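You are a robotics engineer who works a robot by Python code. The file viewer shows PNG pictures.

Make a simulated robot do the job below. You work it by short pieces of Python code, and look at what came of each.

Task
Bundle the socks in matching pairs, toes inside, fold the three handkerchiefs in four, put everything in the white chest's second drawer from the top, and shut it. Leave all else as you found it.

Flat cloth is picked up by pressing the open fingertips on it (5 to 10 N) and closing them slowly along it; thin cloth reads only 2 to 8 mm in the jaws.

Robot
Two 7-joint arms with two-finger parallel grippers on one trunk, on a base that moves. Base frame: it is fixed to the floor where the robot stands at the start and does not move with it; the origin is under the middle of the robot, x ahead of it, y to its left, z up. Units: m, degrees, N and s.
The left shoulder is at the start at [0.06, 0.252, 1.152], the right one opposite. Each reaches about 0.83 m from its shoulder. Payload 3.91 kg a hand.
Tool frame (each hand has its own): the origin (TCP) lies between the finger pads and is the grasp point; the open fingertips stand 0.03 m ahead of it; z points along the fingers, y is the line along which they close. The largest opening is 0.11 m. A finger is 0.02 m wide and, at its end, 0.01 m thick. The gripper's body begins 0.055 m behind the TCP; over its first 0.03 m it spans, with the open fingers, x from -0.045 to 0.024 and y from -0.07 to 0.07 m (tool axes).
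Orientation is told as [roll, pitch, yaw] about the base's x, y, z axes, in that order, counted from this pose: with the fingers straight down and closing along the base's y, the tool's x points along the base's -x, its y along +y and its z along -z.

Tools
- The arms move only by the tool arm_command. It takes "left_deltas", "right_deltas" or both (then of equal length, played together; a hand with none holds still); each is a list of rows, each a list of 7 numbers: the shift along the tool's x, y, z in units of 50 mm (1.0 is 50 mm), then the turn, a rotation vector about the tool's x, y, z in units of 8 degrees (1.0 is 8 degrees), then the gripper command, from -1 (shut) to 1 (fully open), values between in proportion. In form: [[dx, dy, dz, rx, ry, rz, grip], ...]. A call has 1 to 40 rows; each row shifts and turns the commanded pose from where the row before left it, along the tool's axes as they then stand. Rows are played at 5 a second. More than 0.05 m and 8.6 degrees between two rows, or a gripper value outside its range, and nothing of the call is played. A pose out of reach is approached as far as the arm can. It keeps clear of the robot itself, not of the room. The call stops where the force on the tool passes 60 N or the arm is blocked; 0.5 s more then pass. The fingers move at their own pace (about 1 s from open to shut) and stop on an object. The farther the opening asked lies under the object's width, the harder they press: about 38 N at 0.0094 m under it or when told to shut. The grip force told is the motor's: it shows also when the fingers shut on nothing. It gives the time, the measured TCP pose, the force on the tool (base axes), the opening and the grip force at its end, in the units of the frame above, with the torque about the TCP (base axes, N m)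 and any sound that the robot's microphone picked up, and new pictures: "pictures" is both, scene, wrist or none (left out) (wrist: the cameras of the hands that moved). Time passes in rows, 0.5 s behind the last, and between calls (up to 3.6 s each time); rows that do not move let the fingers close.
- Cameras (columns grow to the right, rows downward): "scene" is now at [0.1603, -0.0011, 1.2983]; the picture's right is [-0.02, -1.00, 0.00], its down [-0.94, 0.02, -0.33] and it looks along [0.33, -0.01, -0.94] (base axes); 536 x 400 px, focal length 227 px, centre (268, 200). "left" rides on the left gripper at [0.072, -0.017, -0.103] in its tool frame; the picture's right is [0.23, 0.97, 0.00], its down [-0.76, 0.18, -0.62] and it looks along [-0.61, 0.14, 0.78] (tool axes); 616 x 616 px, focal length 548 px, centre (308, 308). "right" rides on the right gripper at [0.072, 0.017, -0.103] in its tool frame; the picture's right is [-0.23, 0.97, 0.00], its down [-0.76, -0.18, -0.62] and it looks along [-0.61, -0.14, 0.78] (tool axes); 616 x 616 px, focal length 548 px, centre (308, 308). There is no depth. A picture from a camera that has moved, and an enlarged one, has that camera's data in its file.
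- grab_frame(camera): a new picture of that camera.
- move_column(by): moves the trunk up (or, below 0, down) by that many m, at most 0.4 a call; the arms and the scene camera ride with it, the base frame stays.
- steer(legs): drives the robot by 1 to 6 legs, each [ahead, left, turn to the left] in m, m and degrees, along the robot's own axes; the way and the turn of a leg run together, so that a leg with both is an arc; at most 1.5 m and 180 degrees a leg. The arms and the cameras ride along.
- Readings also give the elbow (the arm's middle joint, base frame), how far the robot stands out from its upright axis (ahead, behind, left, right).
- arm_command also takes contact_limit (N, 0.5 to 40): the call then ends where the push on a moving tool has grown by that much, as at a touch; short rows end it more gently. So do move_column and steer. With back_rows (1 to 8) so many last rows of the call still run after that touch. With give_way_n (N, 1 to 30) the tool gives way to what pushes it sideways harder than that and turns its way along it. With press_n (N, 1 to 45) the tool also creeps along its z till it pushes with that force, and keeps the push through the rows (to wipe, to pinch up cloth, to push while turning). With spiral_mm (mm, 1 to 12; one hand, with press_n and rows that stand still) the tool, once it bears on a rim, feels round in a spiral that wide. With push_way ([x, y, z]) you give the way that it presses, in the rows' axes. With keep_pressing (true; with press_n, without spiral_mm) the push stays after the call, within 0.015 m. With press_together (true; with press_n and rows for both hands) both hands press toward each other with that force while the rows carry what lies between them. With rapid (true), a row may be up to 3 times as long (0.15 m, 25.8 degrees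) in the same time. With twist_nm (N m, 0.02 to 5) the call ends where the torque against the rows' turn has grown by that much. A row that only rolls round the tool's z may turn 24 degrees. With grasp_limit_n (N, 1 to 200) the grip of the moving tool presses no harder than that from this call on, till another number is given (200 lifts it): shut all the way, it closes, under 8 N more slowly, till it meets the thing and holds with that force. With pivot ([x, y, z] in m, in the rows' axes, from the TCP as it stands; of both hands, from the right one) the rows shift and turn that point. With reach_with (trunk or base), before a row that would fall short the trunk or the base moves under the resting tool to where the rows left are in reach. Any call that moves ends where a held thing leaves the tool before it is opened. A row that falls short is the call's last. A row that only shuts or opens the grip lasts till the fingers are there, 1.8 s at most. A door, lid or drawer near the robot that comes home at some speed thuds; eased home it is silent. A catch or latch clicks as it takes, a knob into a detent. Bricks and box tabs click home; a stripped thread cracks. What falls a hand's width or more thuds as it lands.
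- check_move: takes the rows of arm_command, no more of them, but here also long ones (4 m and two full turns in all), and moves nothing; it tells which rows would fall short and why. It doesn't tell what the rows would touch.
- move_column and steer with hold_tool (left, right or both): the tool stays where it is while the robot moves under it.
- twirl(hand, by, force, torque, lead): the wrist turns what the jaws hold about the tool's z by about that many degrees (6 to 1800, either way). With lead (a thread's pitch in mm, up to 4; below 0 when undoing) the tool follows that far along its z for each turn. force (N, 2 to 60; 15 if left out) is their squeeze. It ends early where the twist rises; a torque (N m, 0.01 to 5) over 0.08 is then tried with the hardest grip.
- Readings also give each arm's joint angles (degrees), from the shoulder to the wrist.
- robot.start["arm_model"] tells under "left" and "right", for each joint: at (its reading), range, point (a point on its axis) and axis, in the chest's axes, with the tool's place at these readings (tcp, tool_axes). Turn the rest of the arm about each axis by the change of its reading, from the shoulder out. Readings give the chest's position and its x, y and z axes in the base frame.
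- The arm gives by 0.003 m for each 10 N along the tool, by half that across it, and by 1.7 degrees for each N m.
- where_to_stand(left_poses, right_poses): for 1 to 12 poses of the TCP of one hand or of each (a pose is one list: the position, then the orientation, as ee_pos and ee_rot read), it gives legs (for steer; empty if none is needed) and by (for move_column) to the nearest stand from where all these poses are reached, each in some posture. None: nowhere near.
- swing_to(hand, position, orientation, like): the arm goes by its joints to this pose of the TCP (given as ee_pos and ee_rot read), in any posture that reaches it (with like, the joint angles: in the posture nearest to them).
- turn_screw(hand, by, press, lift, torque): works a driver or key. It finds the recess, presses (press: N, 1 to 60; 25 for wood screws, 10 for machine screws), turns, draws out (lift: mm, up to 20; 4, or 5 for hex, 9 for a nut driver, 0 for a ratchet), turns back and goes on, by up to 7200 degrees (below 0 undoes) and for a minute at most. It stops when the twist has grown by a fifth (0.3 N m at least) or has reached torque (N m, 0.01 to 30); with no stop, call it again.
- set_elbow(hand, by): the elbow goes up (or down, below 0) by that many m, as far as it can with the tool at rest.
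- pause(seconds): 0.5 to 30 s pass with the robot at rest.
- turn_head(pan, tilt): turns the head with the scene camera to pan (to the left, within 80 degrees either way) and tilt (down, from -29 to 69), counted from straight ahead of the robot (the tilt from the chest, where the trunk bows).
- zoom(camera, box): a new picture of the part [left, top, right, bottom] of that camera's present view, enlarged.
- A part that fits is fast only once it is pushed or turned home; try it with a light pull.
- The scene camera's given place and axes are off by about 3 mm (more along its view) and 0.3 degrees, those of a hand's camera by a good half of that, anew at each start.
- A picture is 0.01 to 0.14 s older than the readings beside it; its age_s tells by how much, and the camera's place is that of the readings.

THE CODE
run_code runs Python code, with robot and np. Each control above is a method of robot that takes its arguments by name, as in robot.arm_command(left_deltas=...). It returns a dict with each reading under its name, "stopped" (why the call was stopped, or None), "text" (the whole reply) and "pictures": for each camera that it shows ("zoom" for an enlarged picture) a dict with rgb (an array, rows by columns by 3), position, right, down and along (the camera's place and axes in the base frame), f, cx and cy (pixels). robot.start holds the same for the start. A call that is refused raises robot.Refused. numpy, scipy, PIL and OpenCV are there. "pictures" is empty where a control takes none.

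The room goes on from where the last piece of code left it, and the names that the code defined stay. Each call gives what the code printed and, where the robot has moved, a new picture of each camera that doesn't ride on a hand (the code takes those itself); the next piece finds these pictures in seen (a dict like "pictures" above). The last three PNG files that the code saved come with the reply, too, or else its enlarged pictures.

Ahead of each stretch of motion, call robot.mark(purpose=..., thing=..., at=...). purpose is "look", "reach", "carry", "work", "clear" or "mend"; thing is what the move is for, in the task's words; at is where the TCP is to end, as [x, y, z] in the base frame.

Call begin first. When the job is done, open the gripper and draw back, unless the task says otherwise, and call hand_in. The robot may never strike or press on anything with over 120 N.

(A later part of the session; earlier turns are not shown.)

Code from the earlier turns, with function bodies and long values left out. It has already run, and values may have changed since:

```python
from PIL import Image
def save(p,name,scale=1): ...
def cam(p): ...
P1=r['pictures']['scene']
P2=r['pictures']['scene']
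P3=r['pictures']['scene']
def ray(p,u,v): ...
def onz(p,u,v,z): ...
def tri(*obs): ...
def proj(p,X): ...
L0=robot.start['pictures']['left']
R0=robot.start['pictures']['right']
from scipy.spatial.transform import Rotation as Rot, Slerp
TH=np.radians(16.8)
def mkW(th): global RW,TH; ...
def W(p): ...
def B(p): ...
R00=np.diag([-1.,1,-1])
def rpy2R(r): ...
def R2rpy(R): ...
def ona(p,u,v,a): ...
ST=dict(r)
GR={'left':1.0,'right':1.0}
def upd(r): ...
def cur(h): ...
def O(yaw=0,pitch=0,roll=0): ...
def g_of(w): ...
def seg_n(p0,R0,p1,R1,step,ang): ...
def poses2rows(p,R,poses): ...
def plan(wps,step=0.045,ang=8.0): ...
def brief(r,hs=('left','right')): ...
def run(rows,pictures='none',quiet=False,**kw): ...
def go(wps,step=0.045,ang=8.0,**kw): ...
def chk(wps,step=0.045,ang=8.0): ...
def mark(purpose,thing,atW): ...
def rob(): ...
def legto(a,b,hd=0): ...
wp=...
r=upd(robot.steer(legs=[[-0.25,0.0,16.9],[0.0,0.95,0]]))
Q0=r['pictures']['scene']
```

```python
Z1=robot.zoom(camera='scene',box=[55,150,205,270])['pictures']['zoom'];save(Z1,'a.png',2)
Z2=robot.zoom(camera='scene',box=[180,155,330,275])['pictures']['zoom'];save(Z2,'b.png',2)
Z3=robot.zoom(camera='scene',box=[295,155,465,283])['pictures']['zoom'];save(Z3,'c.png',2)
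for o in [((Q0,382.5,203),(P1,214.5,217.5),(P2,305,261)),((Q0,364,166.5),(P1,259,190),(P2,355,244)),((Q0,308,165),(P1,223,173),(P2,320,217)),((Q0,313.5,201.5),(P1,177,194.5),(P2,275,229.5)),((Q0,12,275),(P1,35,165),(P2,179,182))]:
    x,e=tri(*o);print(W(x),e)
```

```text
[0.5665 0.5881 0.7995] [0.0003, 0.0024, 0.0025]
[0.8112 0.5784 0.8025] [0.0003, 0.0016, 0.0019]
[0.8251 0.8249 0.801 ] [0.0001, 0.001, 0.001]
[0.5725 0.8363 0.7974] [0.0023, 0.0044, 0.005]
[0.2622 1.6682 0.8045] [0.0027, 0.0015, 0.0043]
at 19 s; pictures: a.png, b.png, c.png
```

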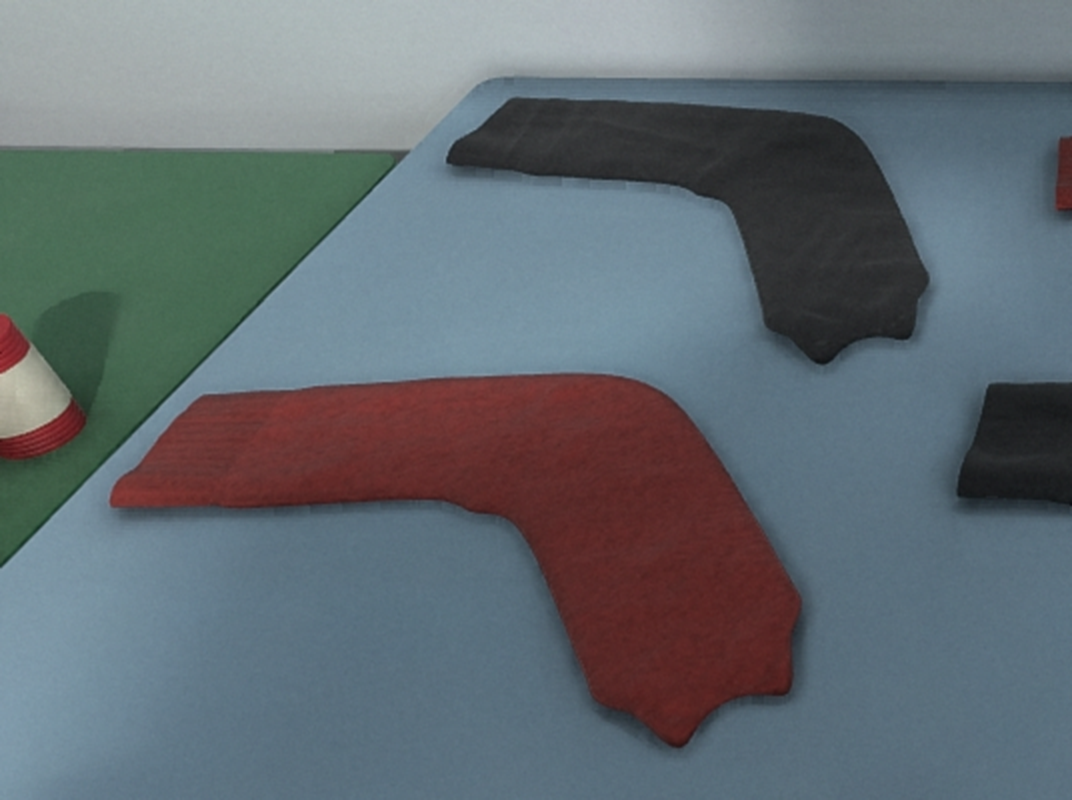

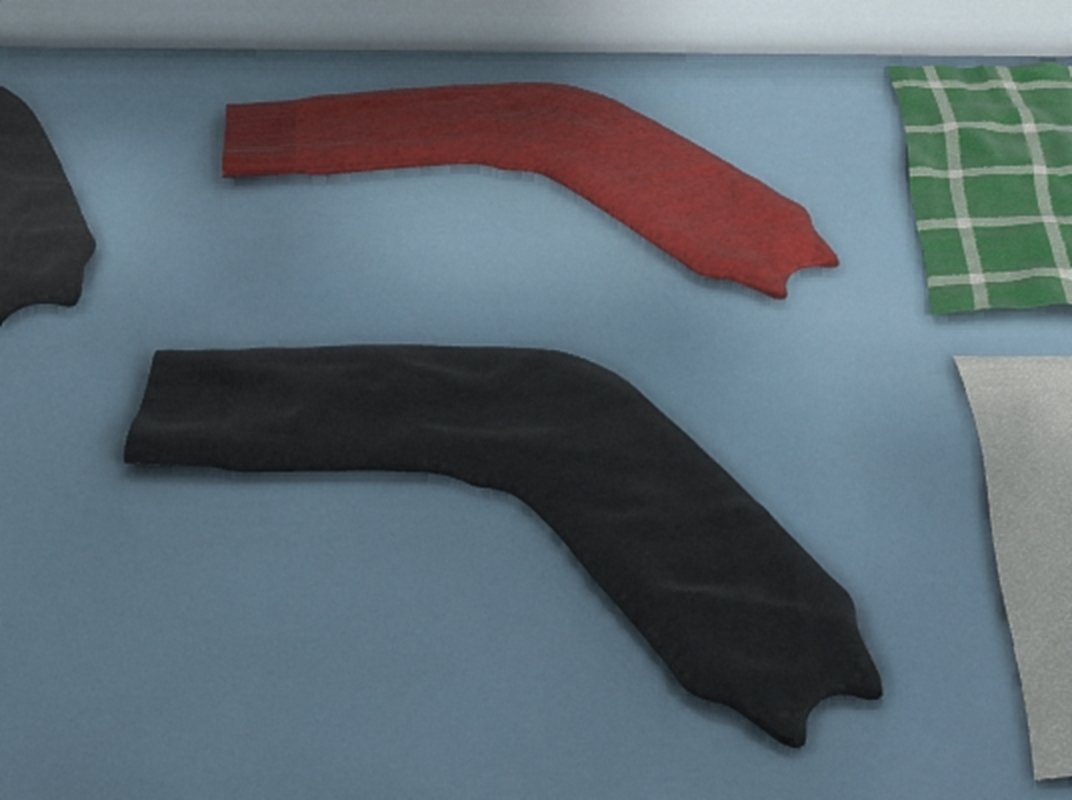

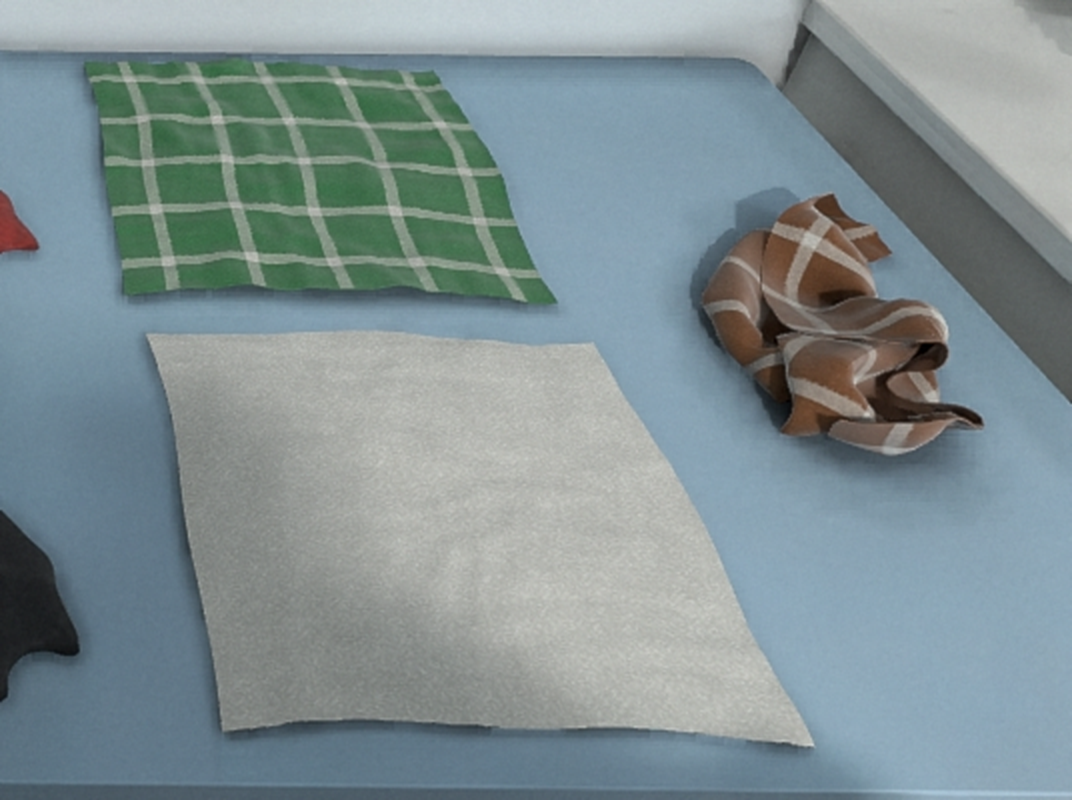

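```python
import cv2
from PIL import ImageDraw
ZT=0.80
def topview(ps,a0,a1,b0,b1,z=None,res=0.0008,name='a.png',grid=0.05,pts=(),gain=1.0):
    z=ZT if z is None else z
    if isinstance(ps,dict): ps=[ps]
    A=np.arange(a1,a0,-res);Bb=np.arange(b1,b0,-res)
    aa,bb=np.meshgrid(A,Bb,indexing='ij')
    X=np.stack([aa,bb,np.full_like(aa,z)],-1)@RW.T
    out=np.zeros(aa.shape+(3,),np.uint8)
    for p in ps:
        d=X-np.array(p['position']);zz=d@np.array(p['along'])
        u=(p['cx']+p['f']*(d@np.array(p['right']))/zz-0.5).astype(np.float32);v=(p['cy']+p['f']*(d@np.array(p['down']))/zz-0.5).astype(np.float32)
        H,Wd=p['rgb'].shape[:2];m=(u>=0)&(u<Wd-1)&(v>=0)&(v<H-1)&(zz>0)
        im=cv2.remap(p['rgb'],u,v,cv2.INTER_CUBIC);out[m]=im[m]
    raw=out.copy()
    if gain!=1: out=(255*(out/255.)**(1/gain)).astype(np.uint8)
    im=Image.fromarray(out);dr=ImageDraw.Draw(im,'RGBA')
    if grid:
        for a in np.arange(np.ceil(a0/grid)*grid,a1,grid):
            y=(a1-a)/res;dr.line([(0,y),(im.width,y)],fill=(255,255,0,70));dr.text((2,y),f"{a:.2f}",fill=(255,255,0,255))
        for b in np.arange(np.ceil(b0/grid)*grid,b1,grid):
            x=(b1-b)/res;dr.line([(x,0),(x,im.height)],fill=(255,255,0,70));dr.text((x+1,2),f"{b:.2f}",fill=(255,255,0,255))
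    for q in pts:
        x=(b1-q[1])/res;y=(a1-q[0])/res;dr.ellipse([x-3,y-3,x+3,y+3],outline=(0,255,255,255),width=2)
    if name: im.save(name)
    return raw,A,Bb
topview([Q0,Z1,Z2],0.22,0.88,0.82,1.72,name='a.png',gain=1.3)
topview([Q0,Z3],0.22,0.88,0.22,0.92,name='b.png');
```

```text
at 19 s; pictures: a.png, b.png
```

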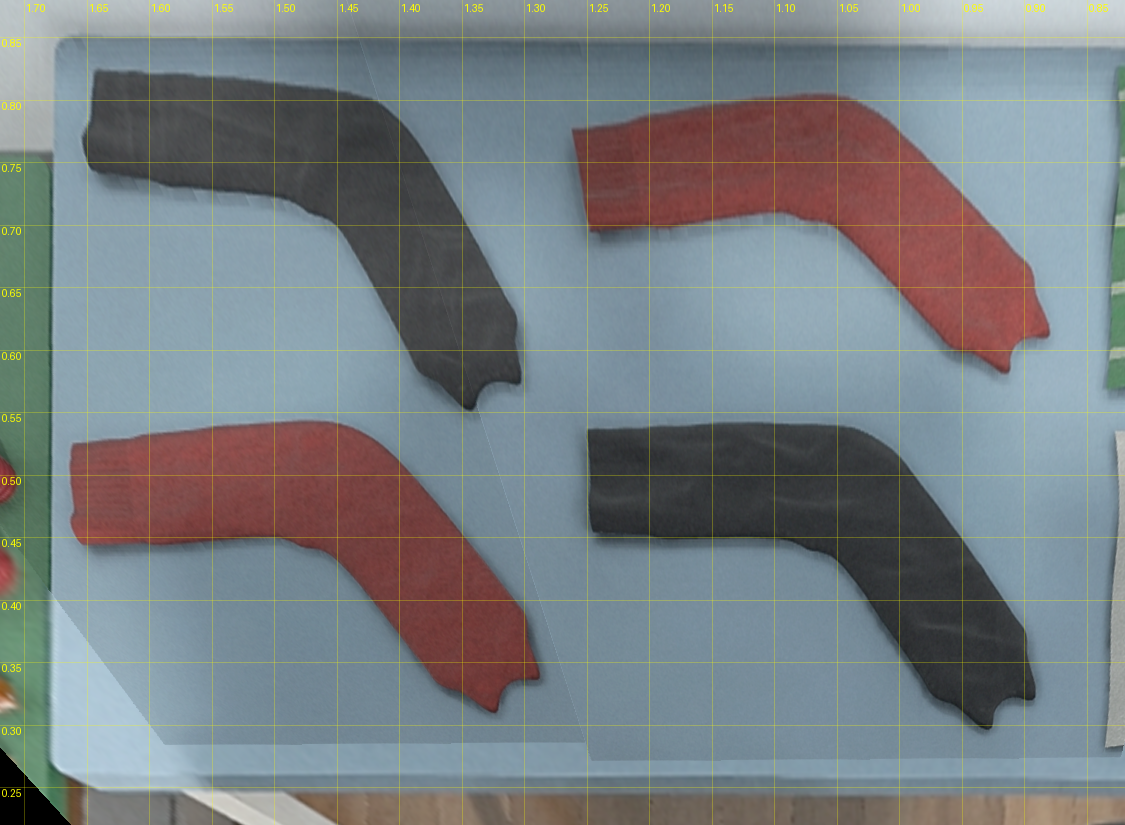

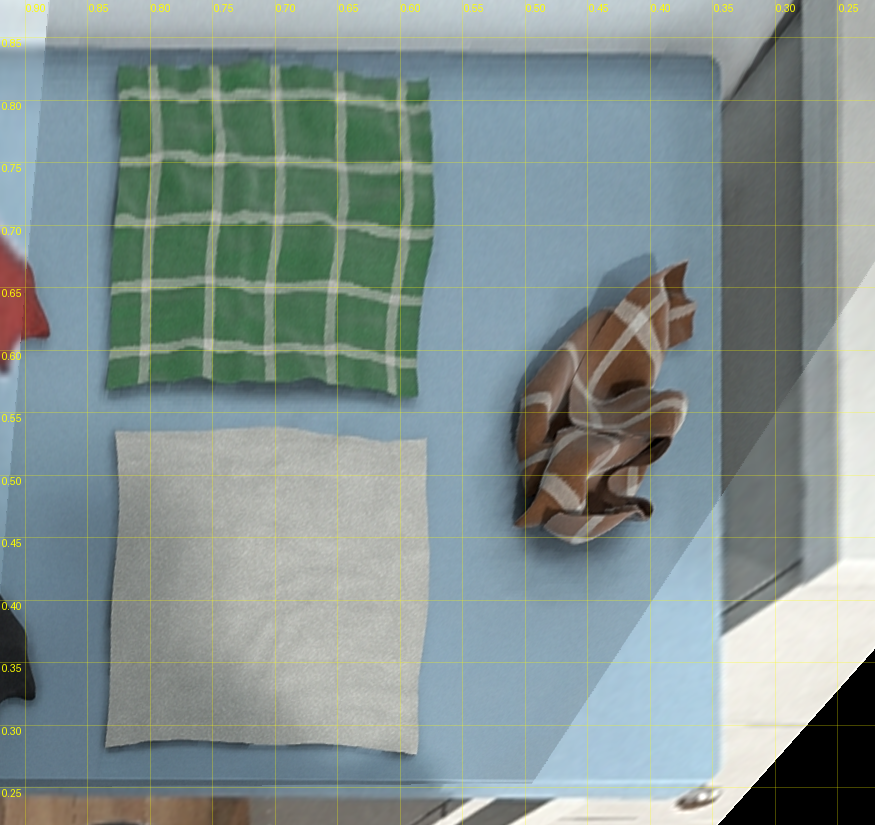

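```python
def pose(pW,Rw): return [float(x) for x in (*B(pW),*R2rpy(RW@Rw))]
def wts(L=(),R=()):
    kw={}
    if L: kw['left_poses']=[pose(*x) for x in L]
    if R: kw['right_poses']=[pose(*x) for x in R]
    r=robot.where_to_stand(**kw);print(r['text']);return r
print(rob())
wts([([0.74,1.23,0.83],O())],[([0.63,0.925,0.83],O())])
wts([([0.74,1.23,0.83],O()),([0.486,1.635,0.83],O())],[([0.63,0.925,0.83],O()),([0.36,1.335,0.83],O())])
wts([([0.78,1.62,0.83],O()),([0.495,1.22,0.83],O())],[([0.60,1.345,0.83],O()),([0.345,0.935,0.83],O())])
wts([([0.78,1.62,0.83],O(0,-20)),([0.495,1.22,0.83],O())],[([0.60,1.345,0.83],O()),([0.345,0.935,0.83],O())])
wts([([0.78,1.25,0.83],O())],[([0.78,0.75,0.83],O())])
```

```text
(array([-0.2494,  1.0006]), np.float64(0.3000000000000007))
legs: [[0.45, 0.0, 0.0]]
by: 0.0
legs: None
by: None
legs: [[0.3, 0.375, 0.0], [0.0, 0.0, -15.0]]
by: -0.2
legs: [[0.3, 0.375, 0.0], [0.0, 0.0, -15.0]]
by: -0.2
legs: [[0.45, 0.0, 0.0]]
by: -0.1
at 19 s; pictures: scene
```

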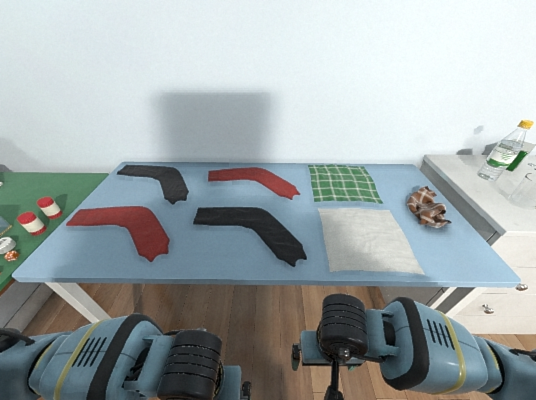

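```python
(a0,b0),_=rob()
for x in (0.55,0.60,0.64,0.68,0.74,0.80):
    for pit in (0,-20):
        rr=robot.check_move(**plan({'left':[([a0+x,b0+0.25,0.83],O(0,pit),None)]}))
        print(x,pit,rr['text'][:330])
```

```text
0.55 0 every row is in reach
0.55 -20 every row is in reach
0.6 0 every row is in reach
0.6 -20 every row is in reach
0.64 0 every row is in reach
0.64 -20 every row is in reach
0.68 0 every row is in reach
0.68 -20 every row is in reach
0.74 0 left hand would fall short: row 10, 11 (row 10: the arm is stretched; short by 0.015 m and 0.0 degrees; the last pose is in reach with the trunk moved by -0.25 m; with reach_with the robot looks for a place from which the rows are in reach)
0.74 -20 every row is in reach
0.8 0 left hand would fall short: row 11, 12, 13 (row 11: the arm is stretched; short by 0.039 m and 0.0 degrees; no clear posture reaches the last pose from here; it does with the base 0.2 m ahead and 0.0 to the left; with reach_with the robot looks for a place from which the rows are in reach)
0.8 -20 left hand would fall short: row 12, 13 (row 12: the arm is stretched; short by 0.021 m and 1.0 degrees; the last pose is in reach with the trunk moved by -0.2 m; with reach_with the robot looks for a place from which the rows are in reach)
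at 19 s; pictures: scene
```

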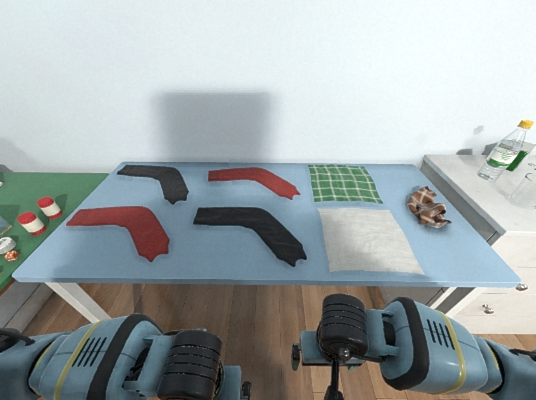

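```python
(a0,b0),_=rob()
g5=g_of(0.052)
wp={'left':[([a0+0.40,b0+0.14,0.92],O(2),0.4),([a0+0.50,b0+0.16,0.95],O(4),g5)],
    'right':[([a0+0.42,b0-0.17,0.91],O(-28),0.4),([a0+0.47,b0-0.21,0.95],O(-47),g5)]}
c=chk(wp)
if 'every row' in c['text']:
    mark("reach","far red sock",[0.59,1.28,0.95])
    go(wp)
    t0=ST['clock']
    r=upd(robot.steer(legs=[legto(0.09,1.12)]));brief(r);print(rob(),ST['stands out'],ST['clock']-t0)
    Q1=r['pictures']['scene']
    topview([Q1],0.30,0.88,0.75,1.55,name='a.png',gain=1.3)
    for c in ['left','right']:
        p=robot.grab_frame(camera=c)['pictures'][c]; save(p,c+'.png')
```

```text
every row is in reach
t=21.2 stopped=None
  left: W[0.2512 1.1599 0.9499] rpy[0.1 0.4 3.8] F[0.0, 0.1, 0.0] w=0.052 gf=0.1 q=[100.2, 34.5, -72.2, 101.0, 79.7, -101.3, 67.0] elb[0.09 1.42 1.09]
  right: W[0.2209 0.7902 0.9497] rpy[  0.    0.3 -47.2] F[0.7, -0.5, 0.1] w=0.052 gf=0.1 q=[96.1, 44.3, -68.1, 110.8, -99.7, 102.3, -69.6] elb[0.06 0.53 1.08]
  left joints allow a turn about the tool's z of: [240.0, -110.0]
  right joints allow a turn about the tool's z of: [240.0, -100.0]
t=23.8 stopped=None
  left: W[0.5889 1.2722 0.9496] rpy[0.  0.1 3.2] F[-0.1, 0.1, -0.1] w=0.052 gf=0.0 q=[100.1, 34.7, -72.2, 101.4, 79.5, -101.2, 67.2] elb[0.43 1.53 1.09]
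  right: W[0.5552 0.9022 0.9499] rpy[  0.    0.2 -47.7] F[0.3, -0.3, -0.4] w=0.052 gf=0.1 q=[96.1, 44.3, -68.1, 110.8, -99.8, 102.3, -69.8] elb[0.39 0.65 1.08]
(array([0.0848, 1.1143]), np.float64(-0.3000000000000007)) [0.55, 0.28, 0.49, 0.54] 2.6000000000000014
at 24 s; pictures: scene, a.png, left.png, right.png
```

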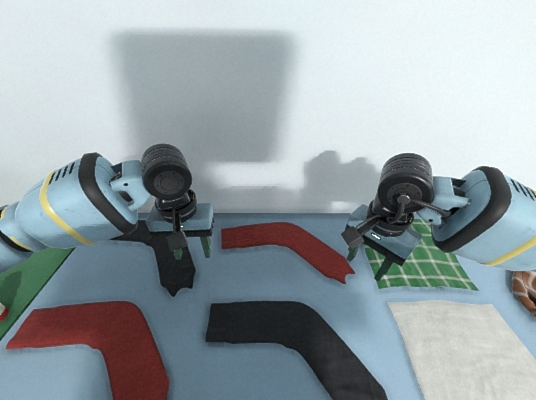

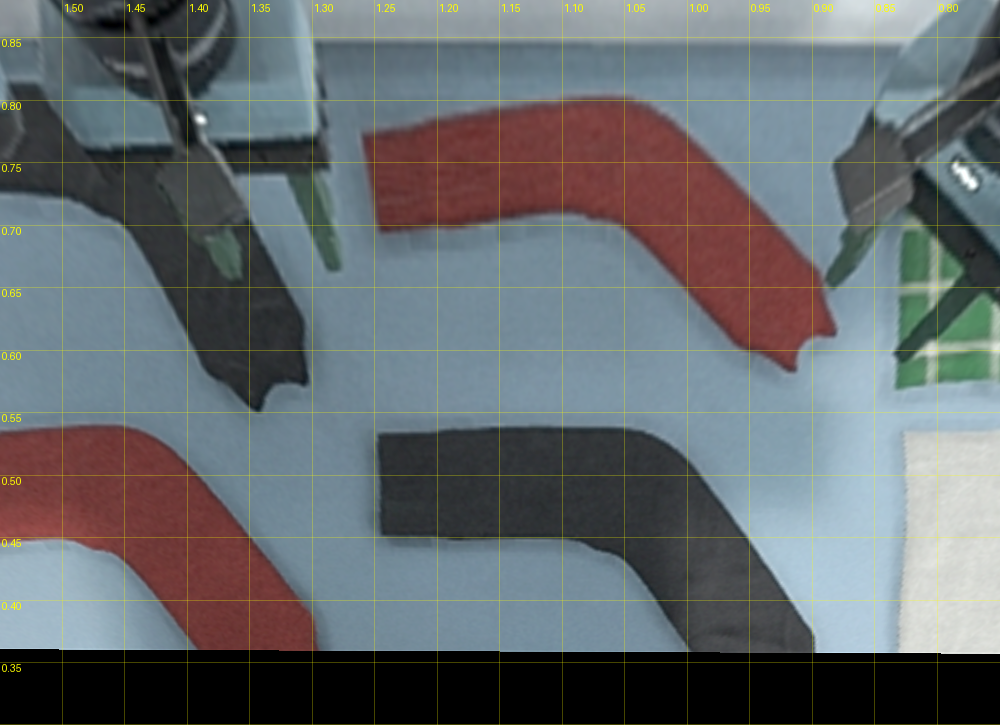

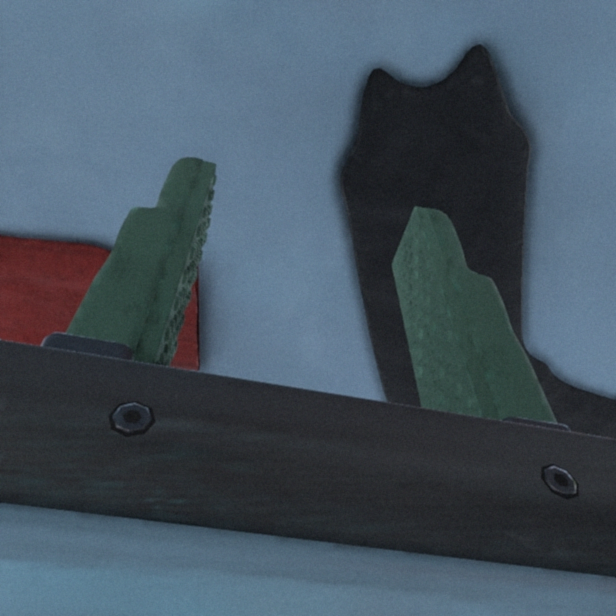

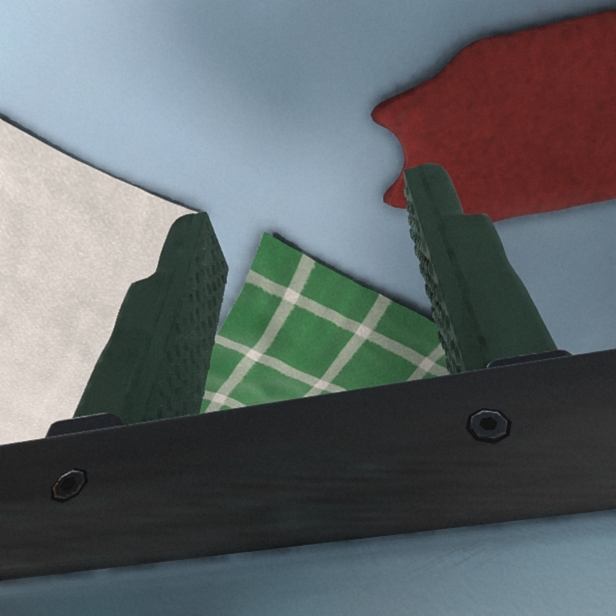

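```python
def tcp(tip,R): return np.array(tip,float)-0.03*R[:,2]
def tip(h):
    p,R=cur(h); return p+0.03*R[:,2]
RL=O(4,-8);RR=O(-47,0)
pl=np.array([0.741,1.212]);pr=np.array([0.636,0.932])
wp={'left':[(tcp([*pl,0.85],RL),RL,g5),(tcp([*pl,0.815],RL),RL,g5,0.02)],'right':[(tcp([*pr,0.85],RR),RR,g5),(tcp([*pr,0.815],RR),RR,g5,0.02)]}
c=chk(wp)
if 'every row' in c['text']:
    mark("reach","far red sock",[*pl,0.83])
    go(wp)
    still=lambda g,n:[[0,0,0,0,0,0,float(g)]]*n
    r=run({'left_deltas':still(g5,5),'right_deltas':still(g5,5)},press_n=7,pictures='wrist')
    print(tip('left'),tip('right'))
    for c in ['left','right']: save(r['pictures'][c],c+'.png')
```

```text
every row is in reach
t=25.5 stopped=None
  left: W[0.7367 1.2119 0.8451] rpy[-0.2 -8.1  4. ] F[0.1, 0.1, 0.1] w=0.052 gf=0.1 q=[97.7, 10.7, -77.9, 54.5, 65.2, -81.3, 47.4] elb[0.47 1.4  1.06]
  right: W[0.636  0.9319 0.8445] rpy[  0.    0.  -47.2] F[-0.2, 0.0, -0.5] w=0.052 gf=0.1 q=[91.4, 31.5, -74.3, 85.6, -110.3, 91.0, -82.0] elb[0.42 0.71 1.04]
  left joints allow a turn about the tool's z of: [220.0, -130.0]
  right joints allow a turn about the tool's z of: [270.0, -90.0]
t=26.9 stopped=None
  left: W[0.7382 1.2115 0.8354] rpy[-0.1 -8.2  4. ] F[0.0, 0.5, 7.7] w=0.052 gf=0.1 q=[97.0, 9.8, -77.9, 52.4, 64.6, -80.1, 46.4] elb[0.47 1.39 1.05]
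  right: W[0.6355 0.9318 0.8319] rpy[  0.1  -0.1 -47.2] F[0.3, -1.2, 3.4] w=0.052 gf=0.1 q=[90.3, 31.2, -74.9, 84.6, -111.2, 89.5, -82.5] elb[0.42 0.71 1.03]
  left_mean force: [-0.08, 0.24, 2.29]
  right_mean force: [0.28, -0.39, 0.51]
  left joints allow a turn about the tool's z of: [220.0, -130.0]
  right joints allow a turn about the tool's z of: [270.0, -90.0]
[0.7424 1.2117 0.8057] [0.6356 0.9318 0.8019]
at 27 s; pictures: scene, left.png, right.png
```

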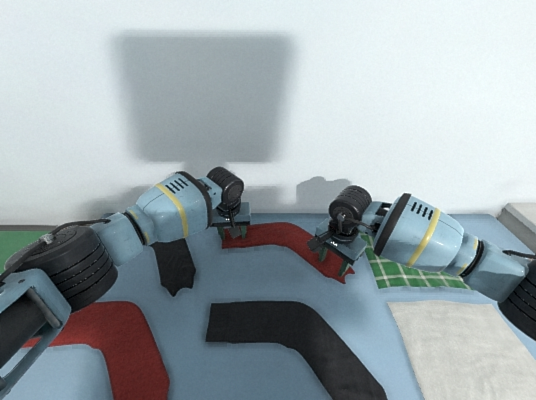

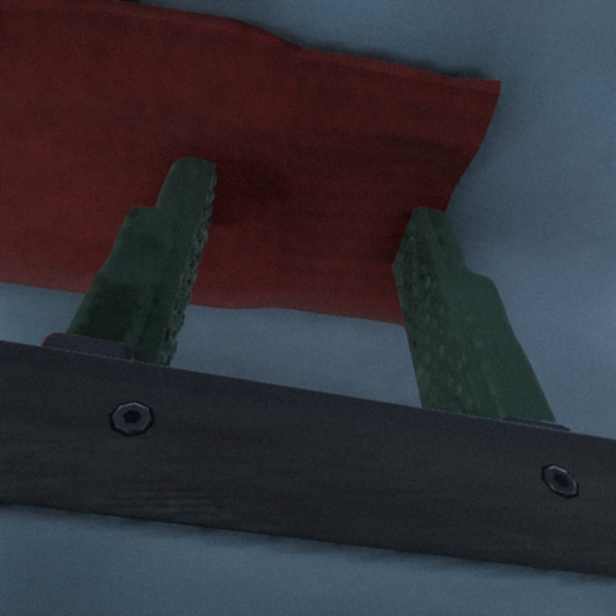

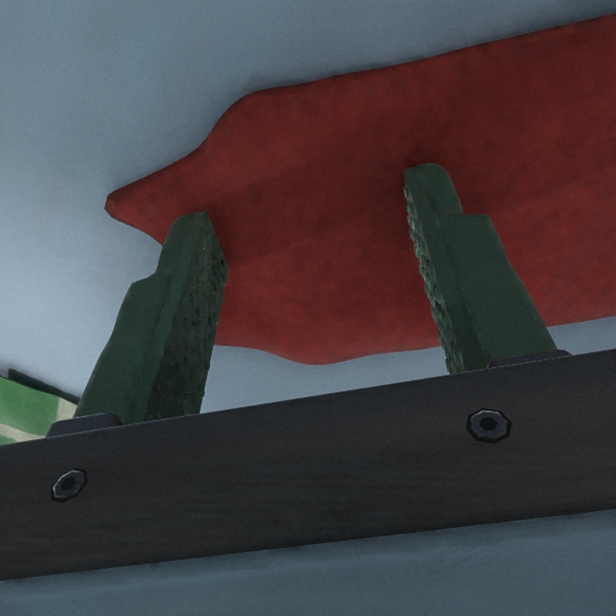

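```python
def closing(w0,n=8,pre=2,post=2):
    return still(g_of(w0),pre)+[[0,0,0,0,0,0,g_of(w0*(1-k/n))] for k in range(1,n+1)]+still(-1,post)
mark("work","far red sock",[*pl,0.83])
r=run({'left_deltas':closing(0.052),'right_deltas':closing(0.052)},press_n=7,pictures='wrist')
print(tip('left'),tip('right'))
for c in ['left','right']: save(r['pictures'][c],c+'.png')
```

```text
t=35.7 stopped=None
  left: W[0.7381 1.2104 0.8353] rpy[-0.1 -8.1  3.8] F[0.3, -1.6, 6.7] w=0.0037 gf=38.0 q=[96.9, 9.6, -77.8, 52.2, 64.5, -80.3, 46.1] elb[0.47 1.39 1.06]
  right: W[0.6364 0.9333 0.8313] rpy[  0.2  -0.2 -47. ] F[1.3, 2.0, 8.3] w=0.0042 gf=38.2 q=[90.4, 31.0, -75.0, 84.4, -111.3, 89.4, -82.6] elb[0.42 0.71 1.03]
  left_mean force: [-0.68, -0.03, 7.0]
  right_mean force: [0.12, -0.1, 6.73]
  left joints allow a turn about the tool's z of: [220.0, -130.0]
  right joints allow a turn about the tool's z of: [280.0, -90.0]
[0.7423 1.2107 0.8056] [0.6366 0.9333 0.8013]
at 36 s; pictures: scene, left.png, right.png
```

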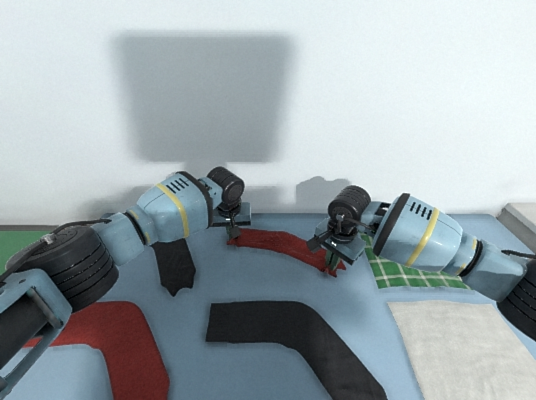

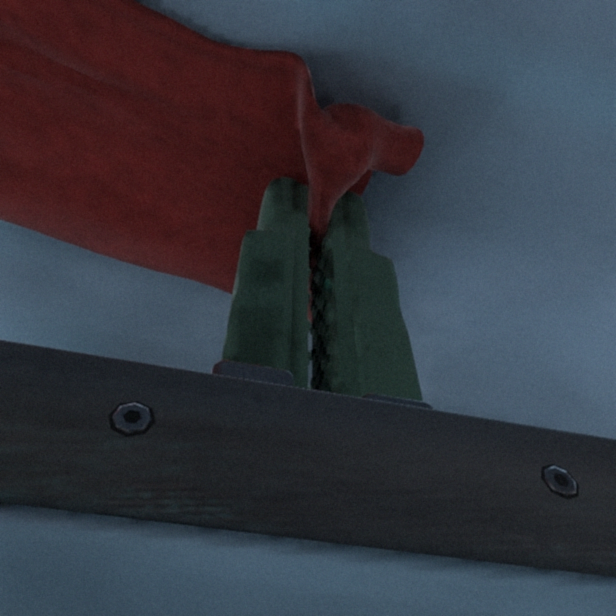

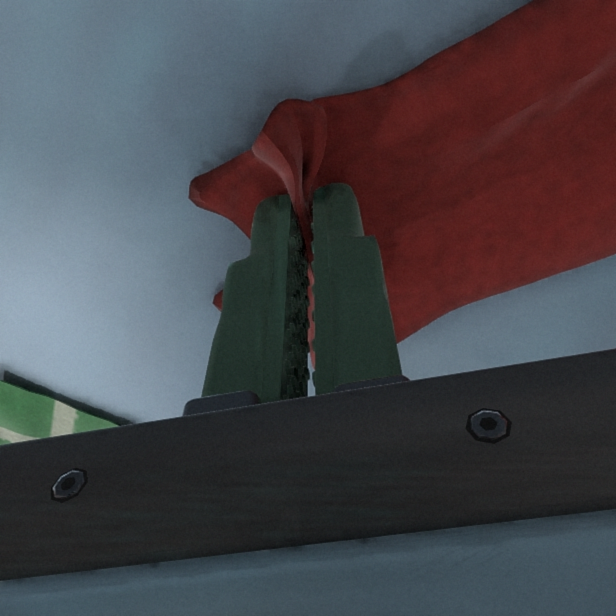

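```python
def rot2(v,deg):
    c,s=np.cos(np.radians(deg)),np.sin(np.radians(deg));return np.array([c*v[0]-s*v[1],s*v[0]+c*v[1]])
tl=np.array([0.4886,1.589]);tr=np.array([0.385,1.358]);nh=np.array([0.915,-0.40])
stand=np.array([0.0,1.30]);d=stand-rob()[0]
RL2=O(0.7,0);RR2=O(-50.3,0)
wp={'left':[(tcp([0.742,1.192,0.85],RL),RL,-1),(tcp([0.72,1.21,0.93],RL),RL,-1),(tcp([*(tl+0.07*nh-d),0.95],RL2),RL2,-1)],
    'right':[(tcp([0.650,0.946,0.85],RR),RR,-1),(tcp([0.63,0.97,0.93],RR),RR,-1),(tcp([*(tr+0.07*nh-d),0.95],RR2),RR2,-1)]}
c=chk(wp,0.035)
if 'every row' in c['text']:
    mark("carry","red sock",[*(tl+0.07*nh),0.98])
    go(wp,0.035)
    r=upd(robot.steer(legs=[legto(*stand)]));brief(r);print(rob())
    Q2=r['pictures']['scene'];save(Q2,'a.png',2)
    for c in ['left','right']:
        p=robot.grab_frame(camera=c)['pictures'][c]; save(p,c+'.png')
```

```text
every row is in reach
t=38.4 stopped=None
  left: W[0.6379 1.3762 0.9769] rpy[0.2 0.  0.7] F[0.0, 0.1, -0.1] w=0.0037 gf=38.1 q=[102.2, 42.6, -67.9, 91.1, 80.2, -103.2, 46.5] elb[0.41 1.57 1.1 ]
  right: W[0.5344 1.1433 0.976 ] rpy[ -0.2   0.1 -50.2] F[0.8, 0.0, -0.6] w=0.0042 gf=38.1 q=[110.2, 8.1, -81.6, 93.8, -94.5, 98.1, -45.2] elb[0.48 0.84 1.13]
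  left joints allow a turn about the tool's z of: [220.0, -130.0]
  right joints allow a turn about the tool's z of: [220.0, -120.0]
t=41.4 stopped=None
  left: W[0.5504 1.5645 0.9766] rpy[0.3 0.  1.1] F[0.0, 0.0, -0.1] w=0.0037 gf=37.4 q=[102.2, 42.5, -68.0, 91.0, 80.1, -103.2, 46.6] elb[0.32 1.76 1.1 ]
  right: W[0.4472 1.3311 0.9758] rpy[ -0.2   0.1 -49.9] F[0.5, 0.2, -0.1] w=0.0042 gf=38.8 q=[110.1, 8.2, -81.5, 93.9, -94.5, 98.0, -45.2] elb[0.39 1.03 1.12]
(array([-0.0015,  1.3062]), np.float64(0.1999999999999993))
at 42 s; pictures: scene, a.png, left.png, right.png
```

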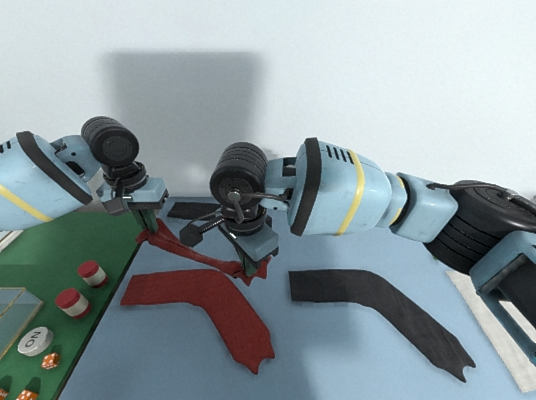

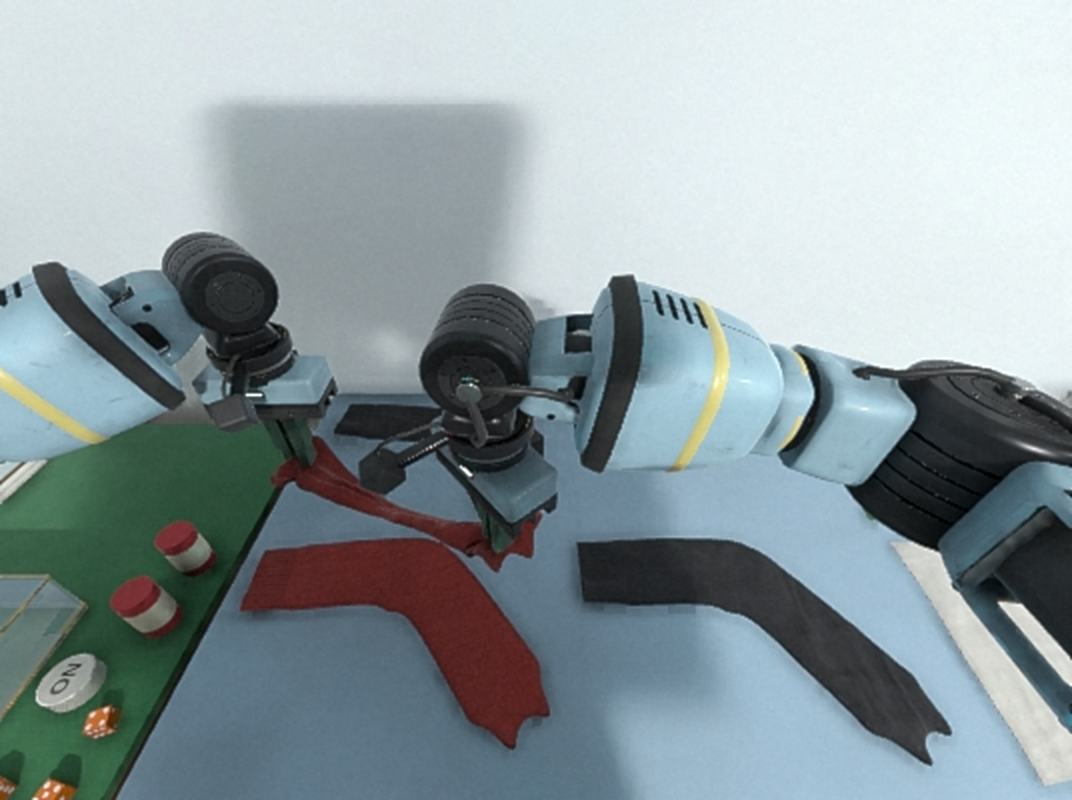

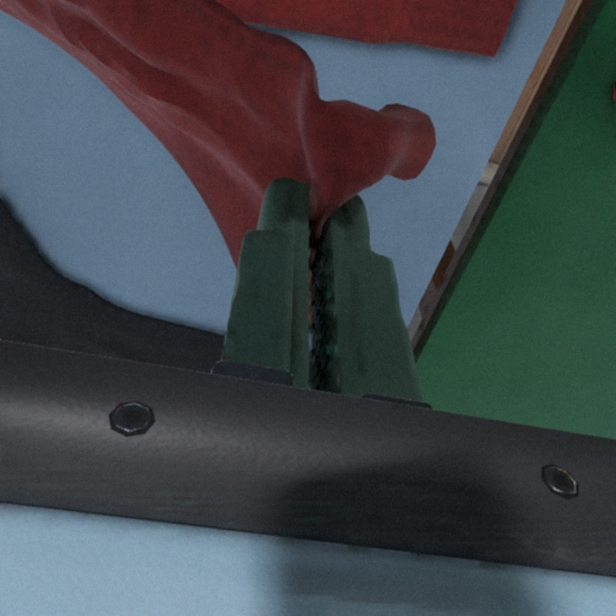

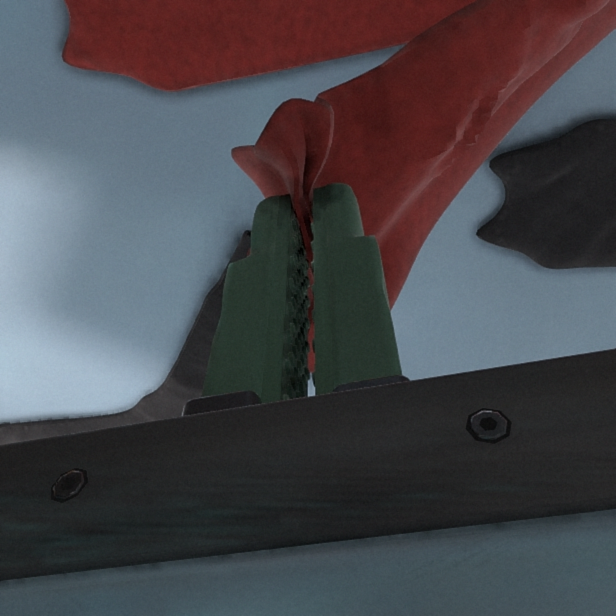

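```python
topview([Q2],0.28,0.62,1.25,1.72,name='a.png',gain=1.3,res=0.0005,pts=[tl,tr])
arc=[(0.06,0.105),(0.03,0.075),(0.009,0.04),(0,0.012)]
wp={'left':[(tcp([*(tl+o*nh),0.803+z],RL2),RL2,-1,0.02) for o,z in arc],'right':[(tcp([*(tr+o*nh),0.801+z],RR2),RR2,-1,0.02) for o,z in arc]}
c=chk(wp)
if 'every row' in c['text']:
    mark("carry","red sock",[*tl,0.845])
    r=go(wp,pictures='both')
    Z=robot.zoom(camera='scene',box=[100,240,300,390])['pictures']['zoom'];save(Z,'b.png',2)
    Image.fromarray(np.hstack([r['pictures']['left']['rgb'],r['pictures']['right']['rgb']])).save('c.png')
```

```text
every row is in reach
t=44.2 stopped=None
  left: W[0.4876 1.5894 0.8451] rpy[-0.1  0.   0.7] F[0.0, 0.0, 0.4] w=0.0037 gf=37.9 q=[86.4, 52.4, -72.1, 102.9, 72.1, -88.5, 48.8] elb[0.26 1.8  1.05]
  right: W[0.3845 1.3581 0.8431] rpy[ -0.3   0.1 -50.4] F[0.3, 0.0, 0.2] w=0.0042 gf=38.1 q=[97.8, 4.9, -92.8, 97.9, -107.5, 88.4, -36.0] elb[0.38 1.05 1.05]
  left joints allow a turn about the tool's z of: [220.0, -140.0]
  right joints allow a turn about the tool's z of: [220.0, -140.0]
at 44 s; pictures: scene, a.png, b.png, c.png
```

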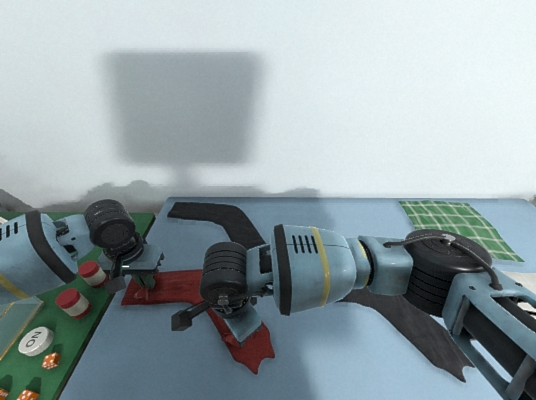

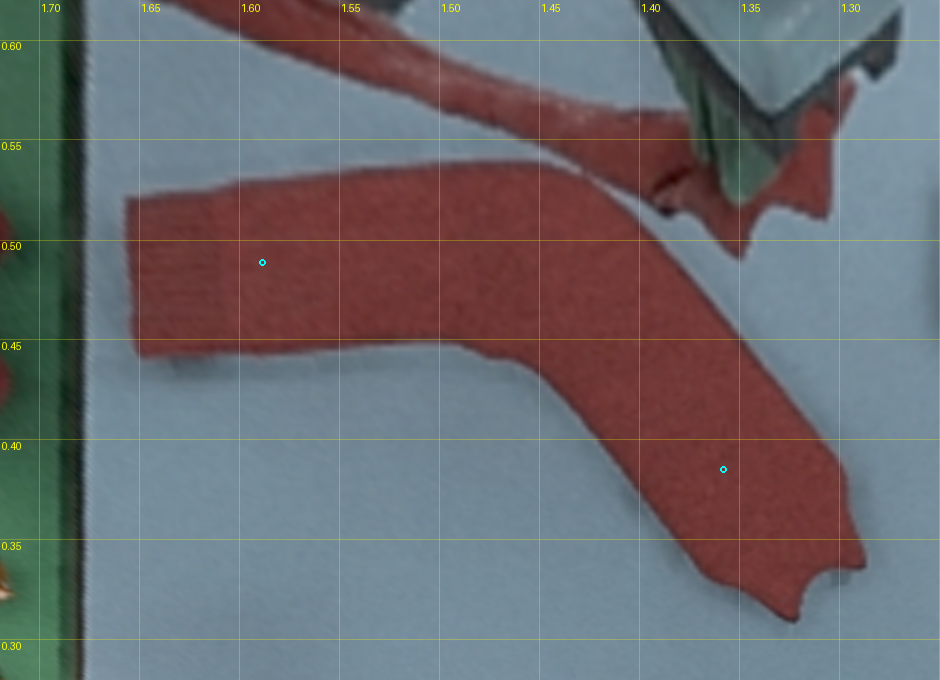

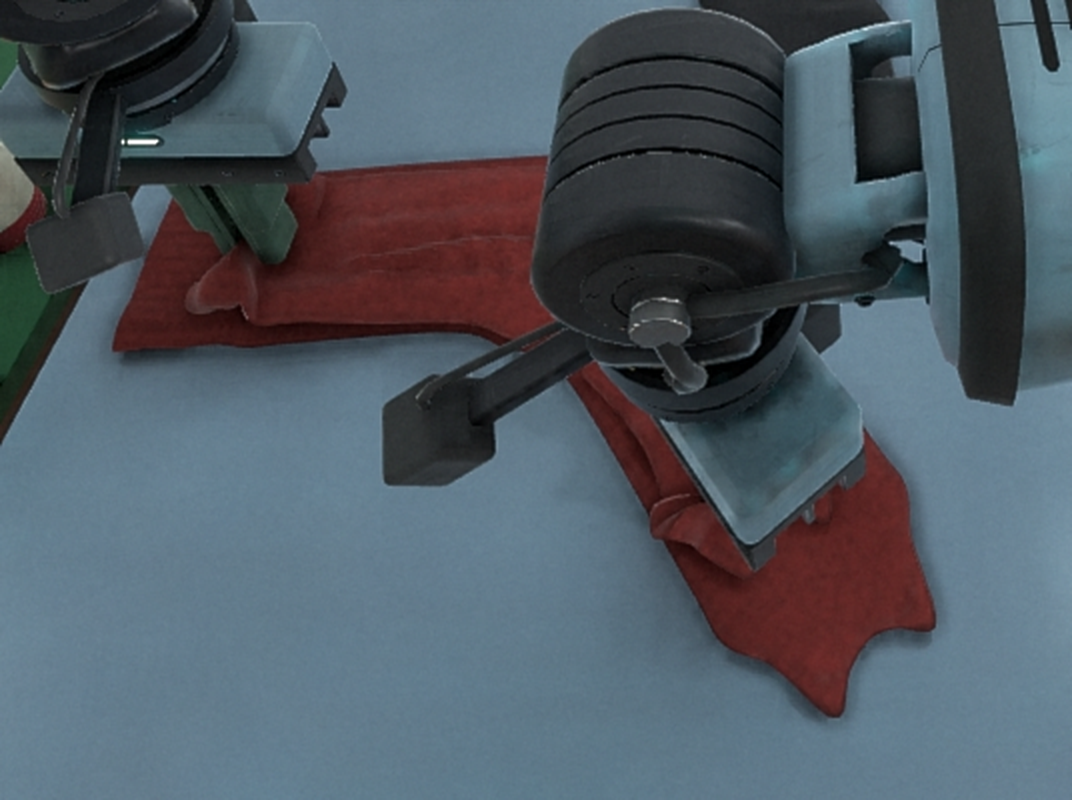

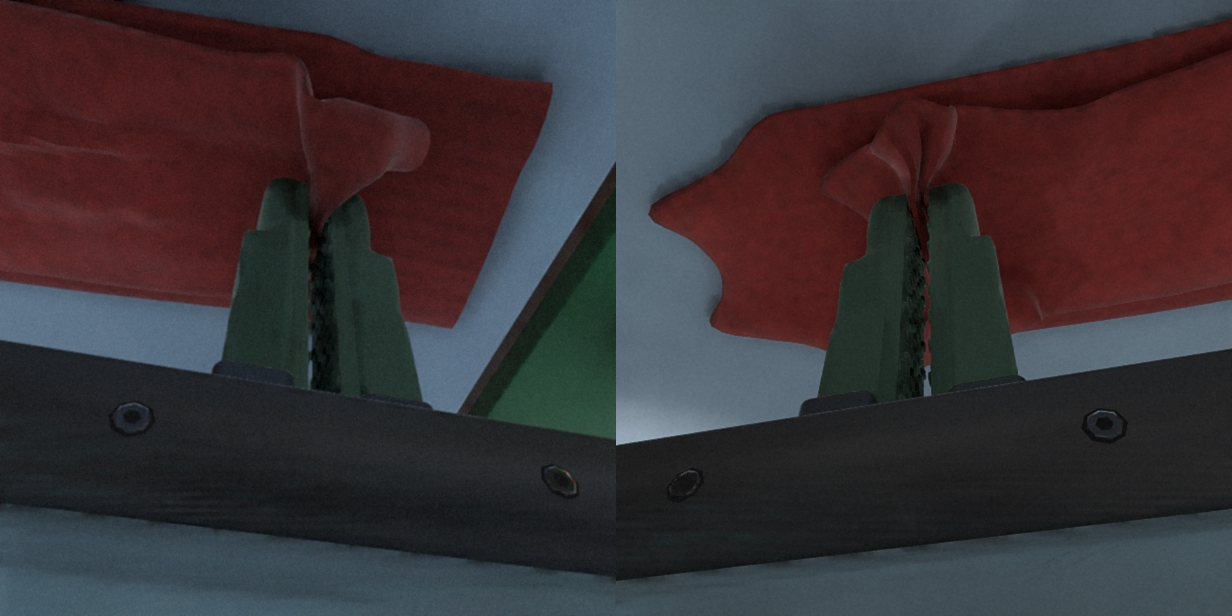

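```python
yl=RL2[:,1];yr=-RR2[:,1]
pL,_=cur('left');pR,_=cur('right')
g6=g_of(0.062)
dz=np.array([0,0,1.])
wp={'left':[(pL+0.029*yl-0.003*dz,RL2,g6,0.005),(pL+0.029*yl-0.003*dz,RL2,g6),(pL+0.029*yl+0.03*dz,RL2,g6,0.02),([0.46,1.64,0.93],RL2,g6)],
    'right':[(pR+0.029*yr-0.003*dz,RR2,g6,0.005),(pR+0.029*yr-0.003*dz,RR2,g6),(pR+0.029*yr+0.03*dz,RR2,g6,0.02),([0.36,1.22,0.93],RR2,g6)]}
c=chk(wp)
if 'every row' in c['text']:
    mark("clear","red sock",[0.46,1.64,0.93])
    r=go(wp,pictures='both')
    Z=robot.zoom(camera='scene',box=[100,240,300,390])['pictures']['zoom'];save(Z,'b.png',2)
    topview([Z],0.28,0.62,1.25,1.72,name='a.png',gain=1.3,res=0.0005)
    Image.fromarray(np.hstack([r['pictures']['left']['rgb'],r['pictures']['right']['rgb']])).save('c.png')
```

```text
every row is in reach
t=47.5 stopped=None
  left: W[0.4608 1.6392 0.9298] rpy[-0.1 -0.1  0.6] F[0.0, 0.1, -0.1] w=0.0618 gf=0.2 q=[90.8, 62.8, -65.3, 111.0, 80.8, -96.2, 45.9] elb[0.22 1.84 1.09]
  right: W[0.3599 1.2195 0.9292] rpy[  0.3  -0.2 -50.4] F[0.5, -0.2, -0.3] w=0.0616 gf=0.0 q=[104.3, 29.3, -85.3, 125.5, -98.5, 95.0, -34.3] elb[0.36 0.91 1.1 ]
  left joints allow a turn about the tool's z of: [220.0, -120.0]
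  right joints allow a turn about the tool's z of: [210.0, -130.0]
at 48 s; pictures: scene, b.png, a.png, c.png
```

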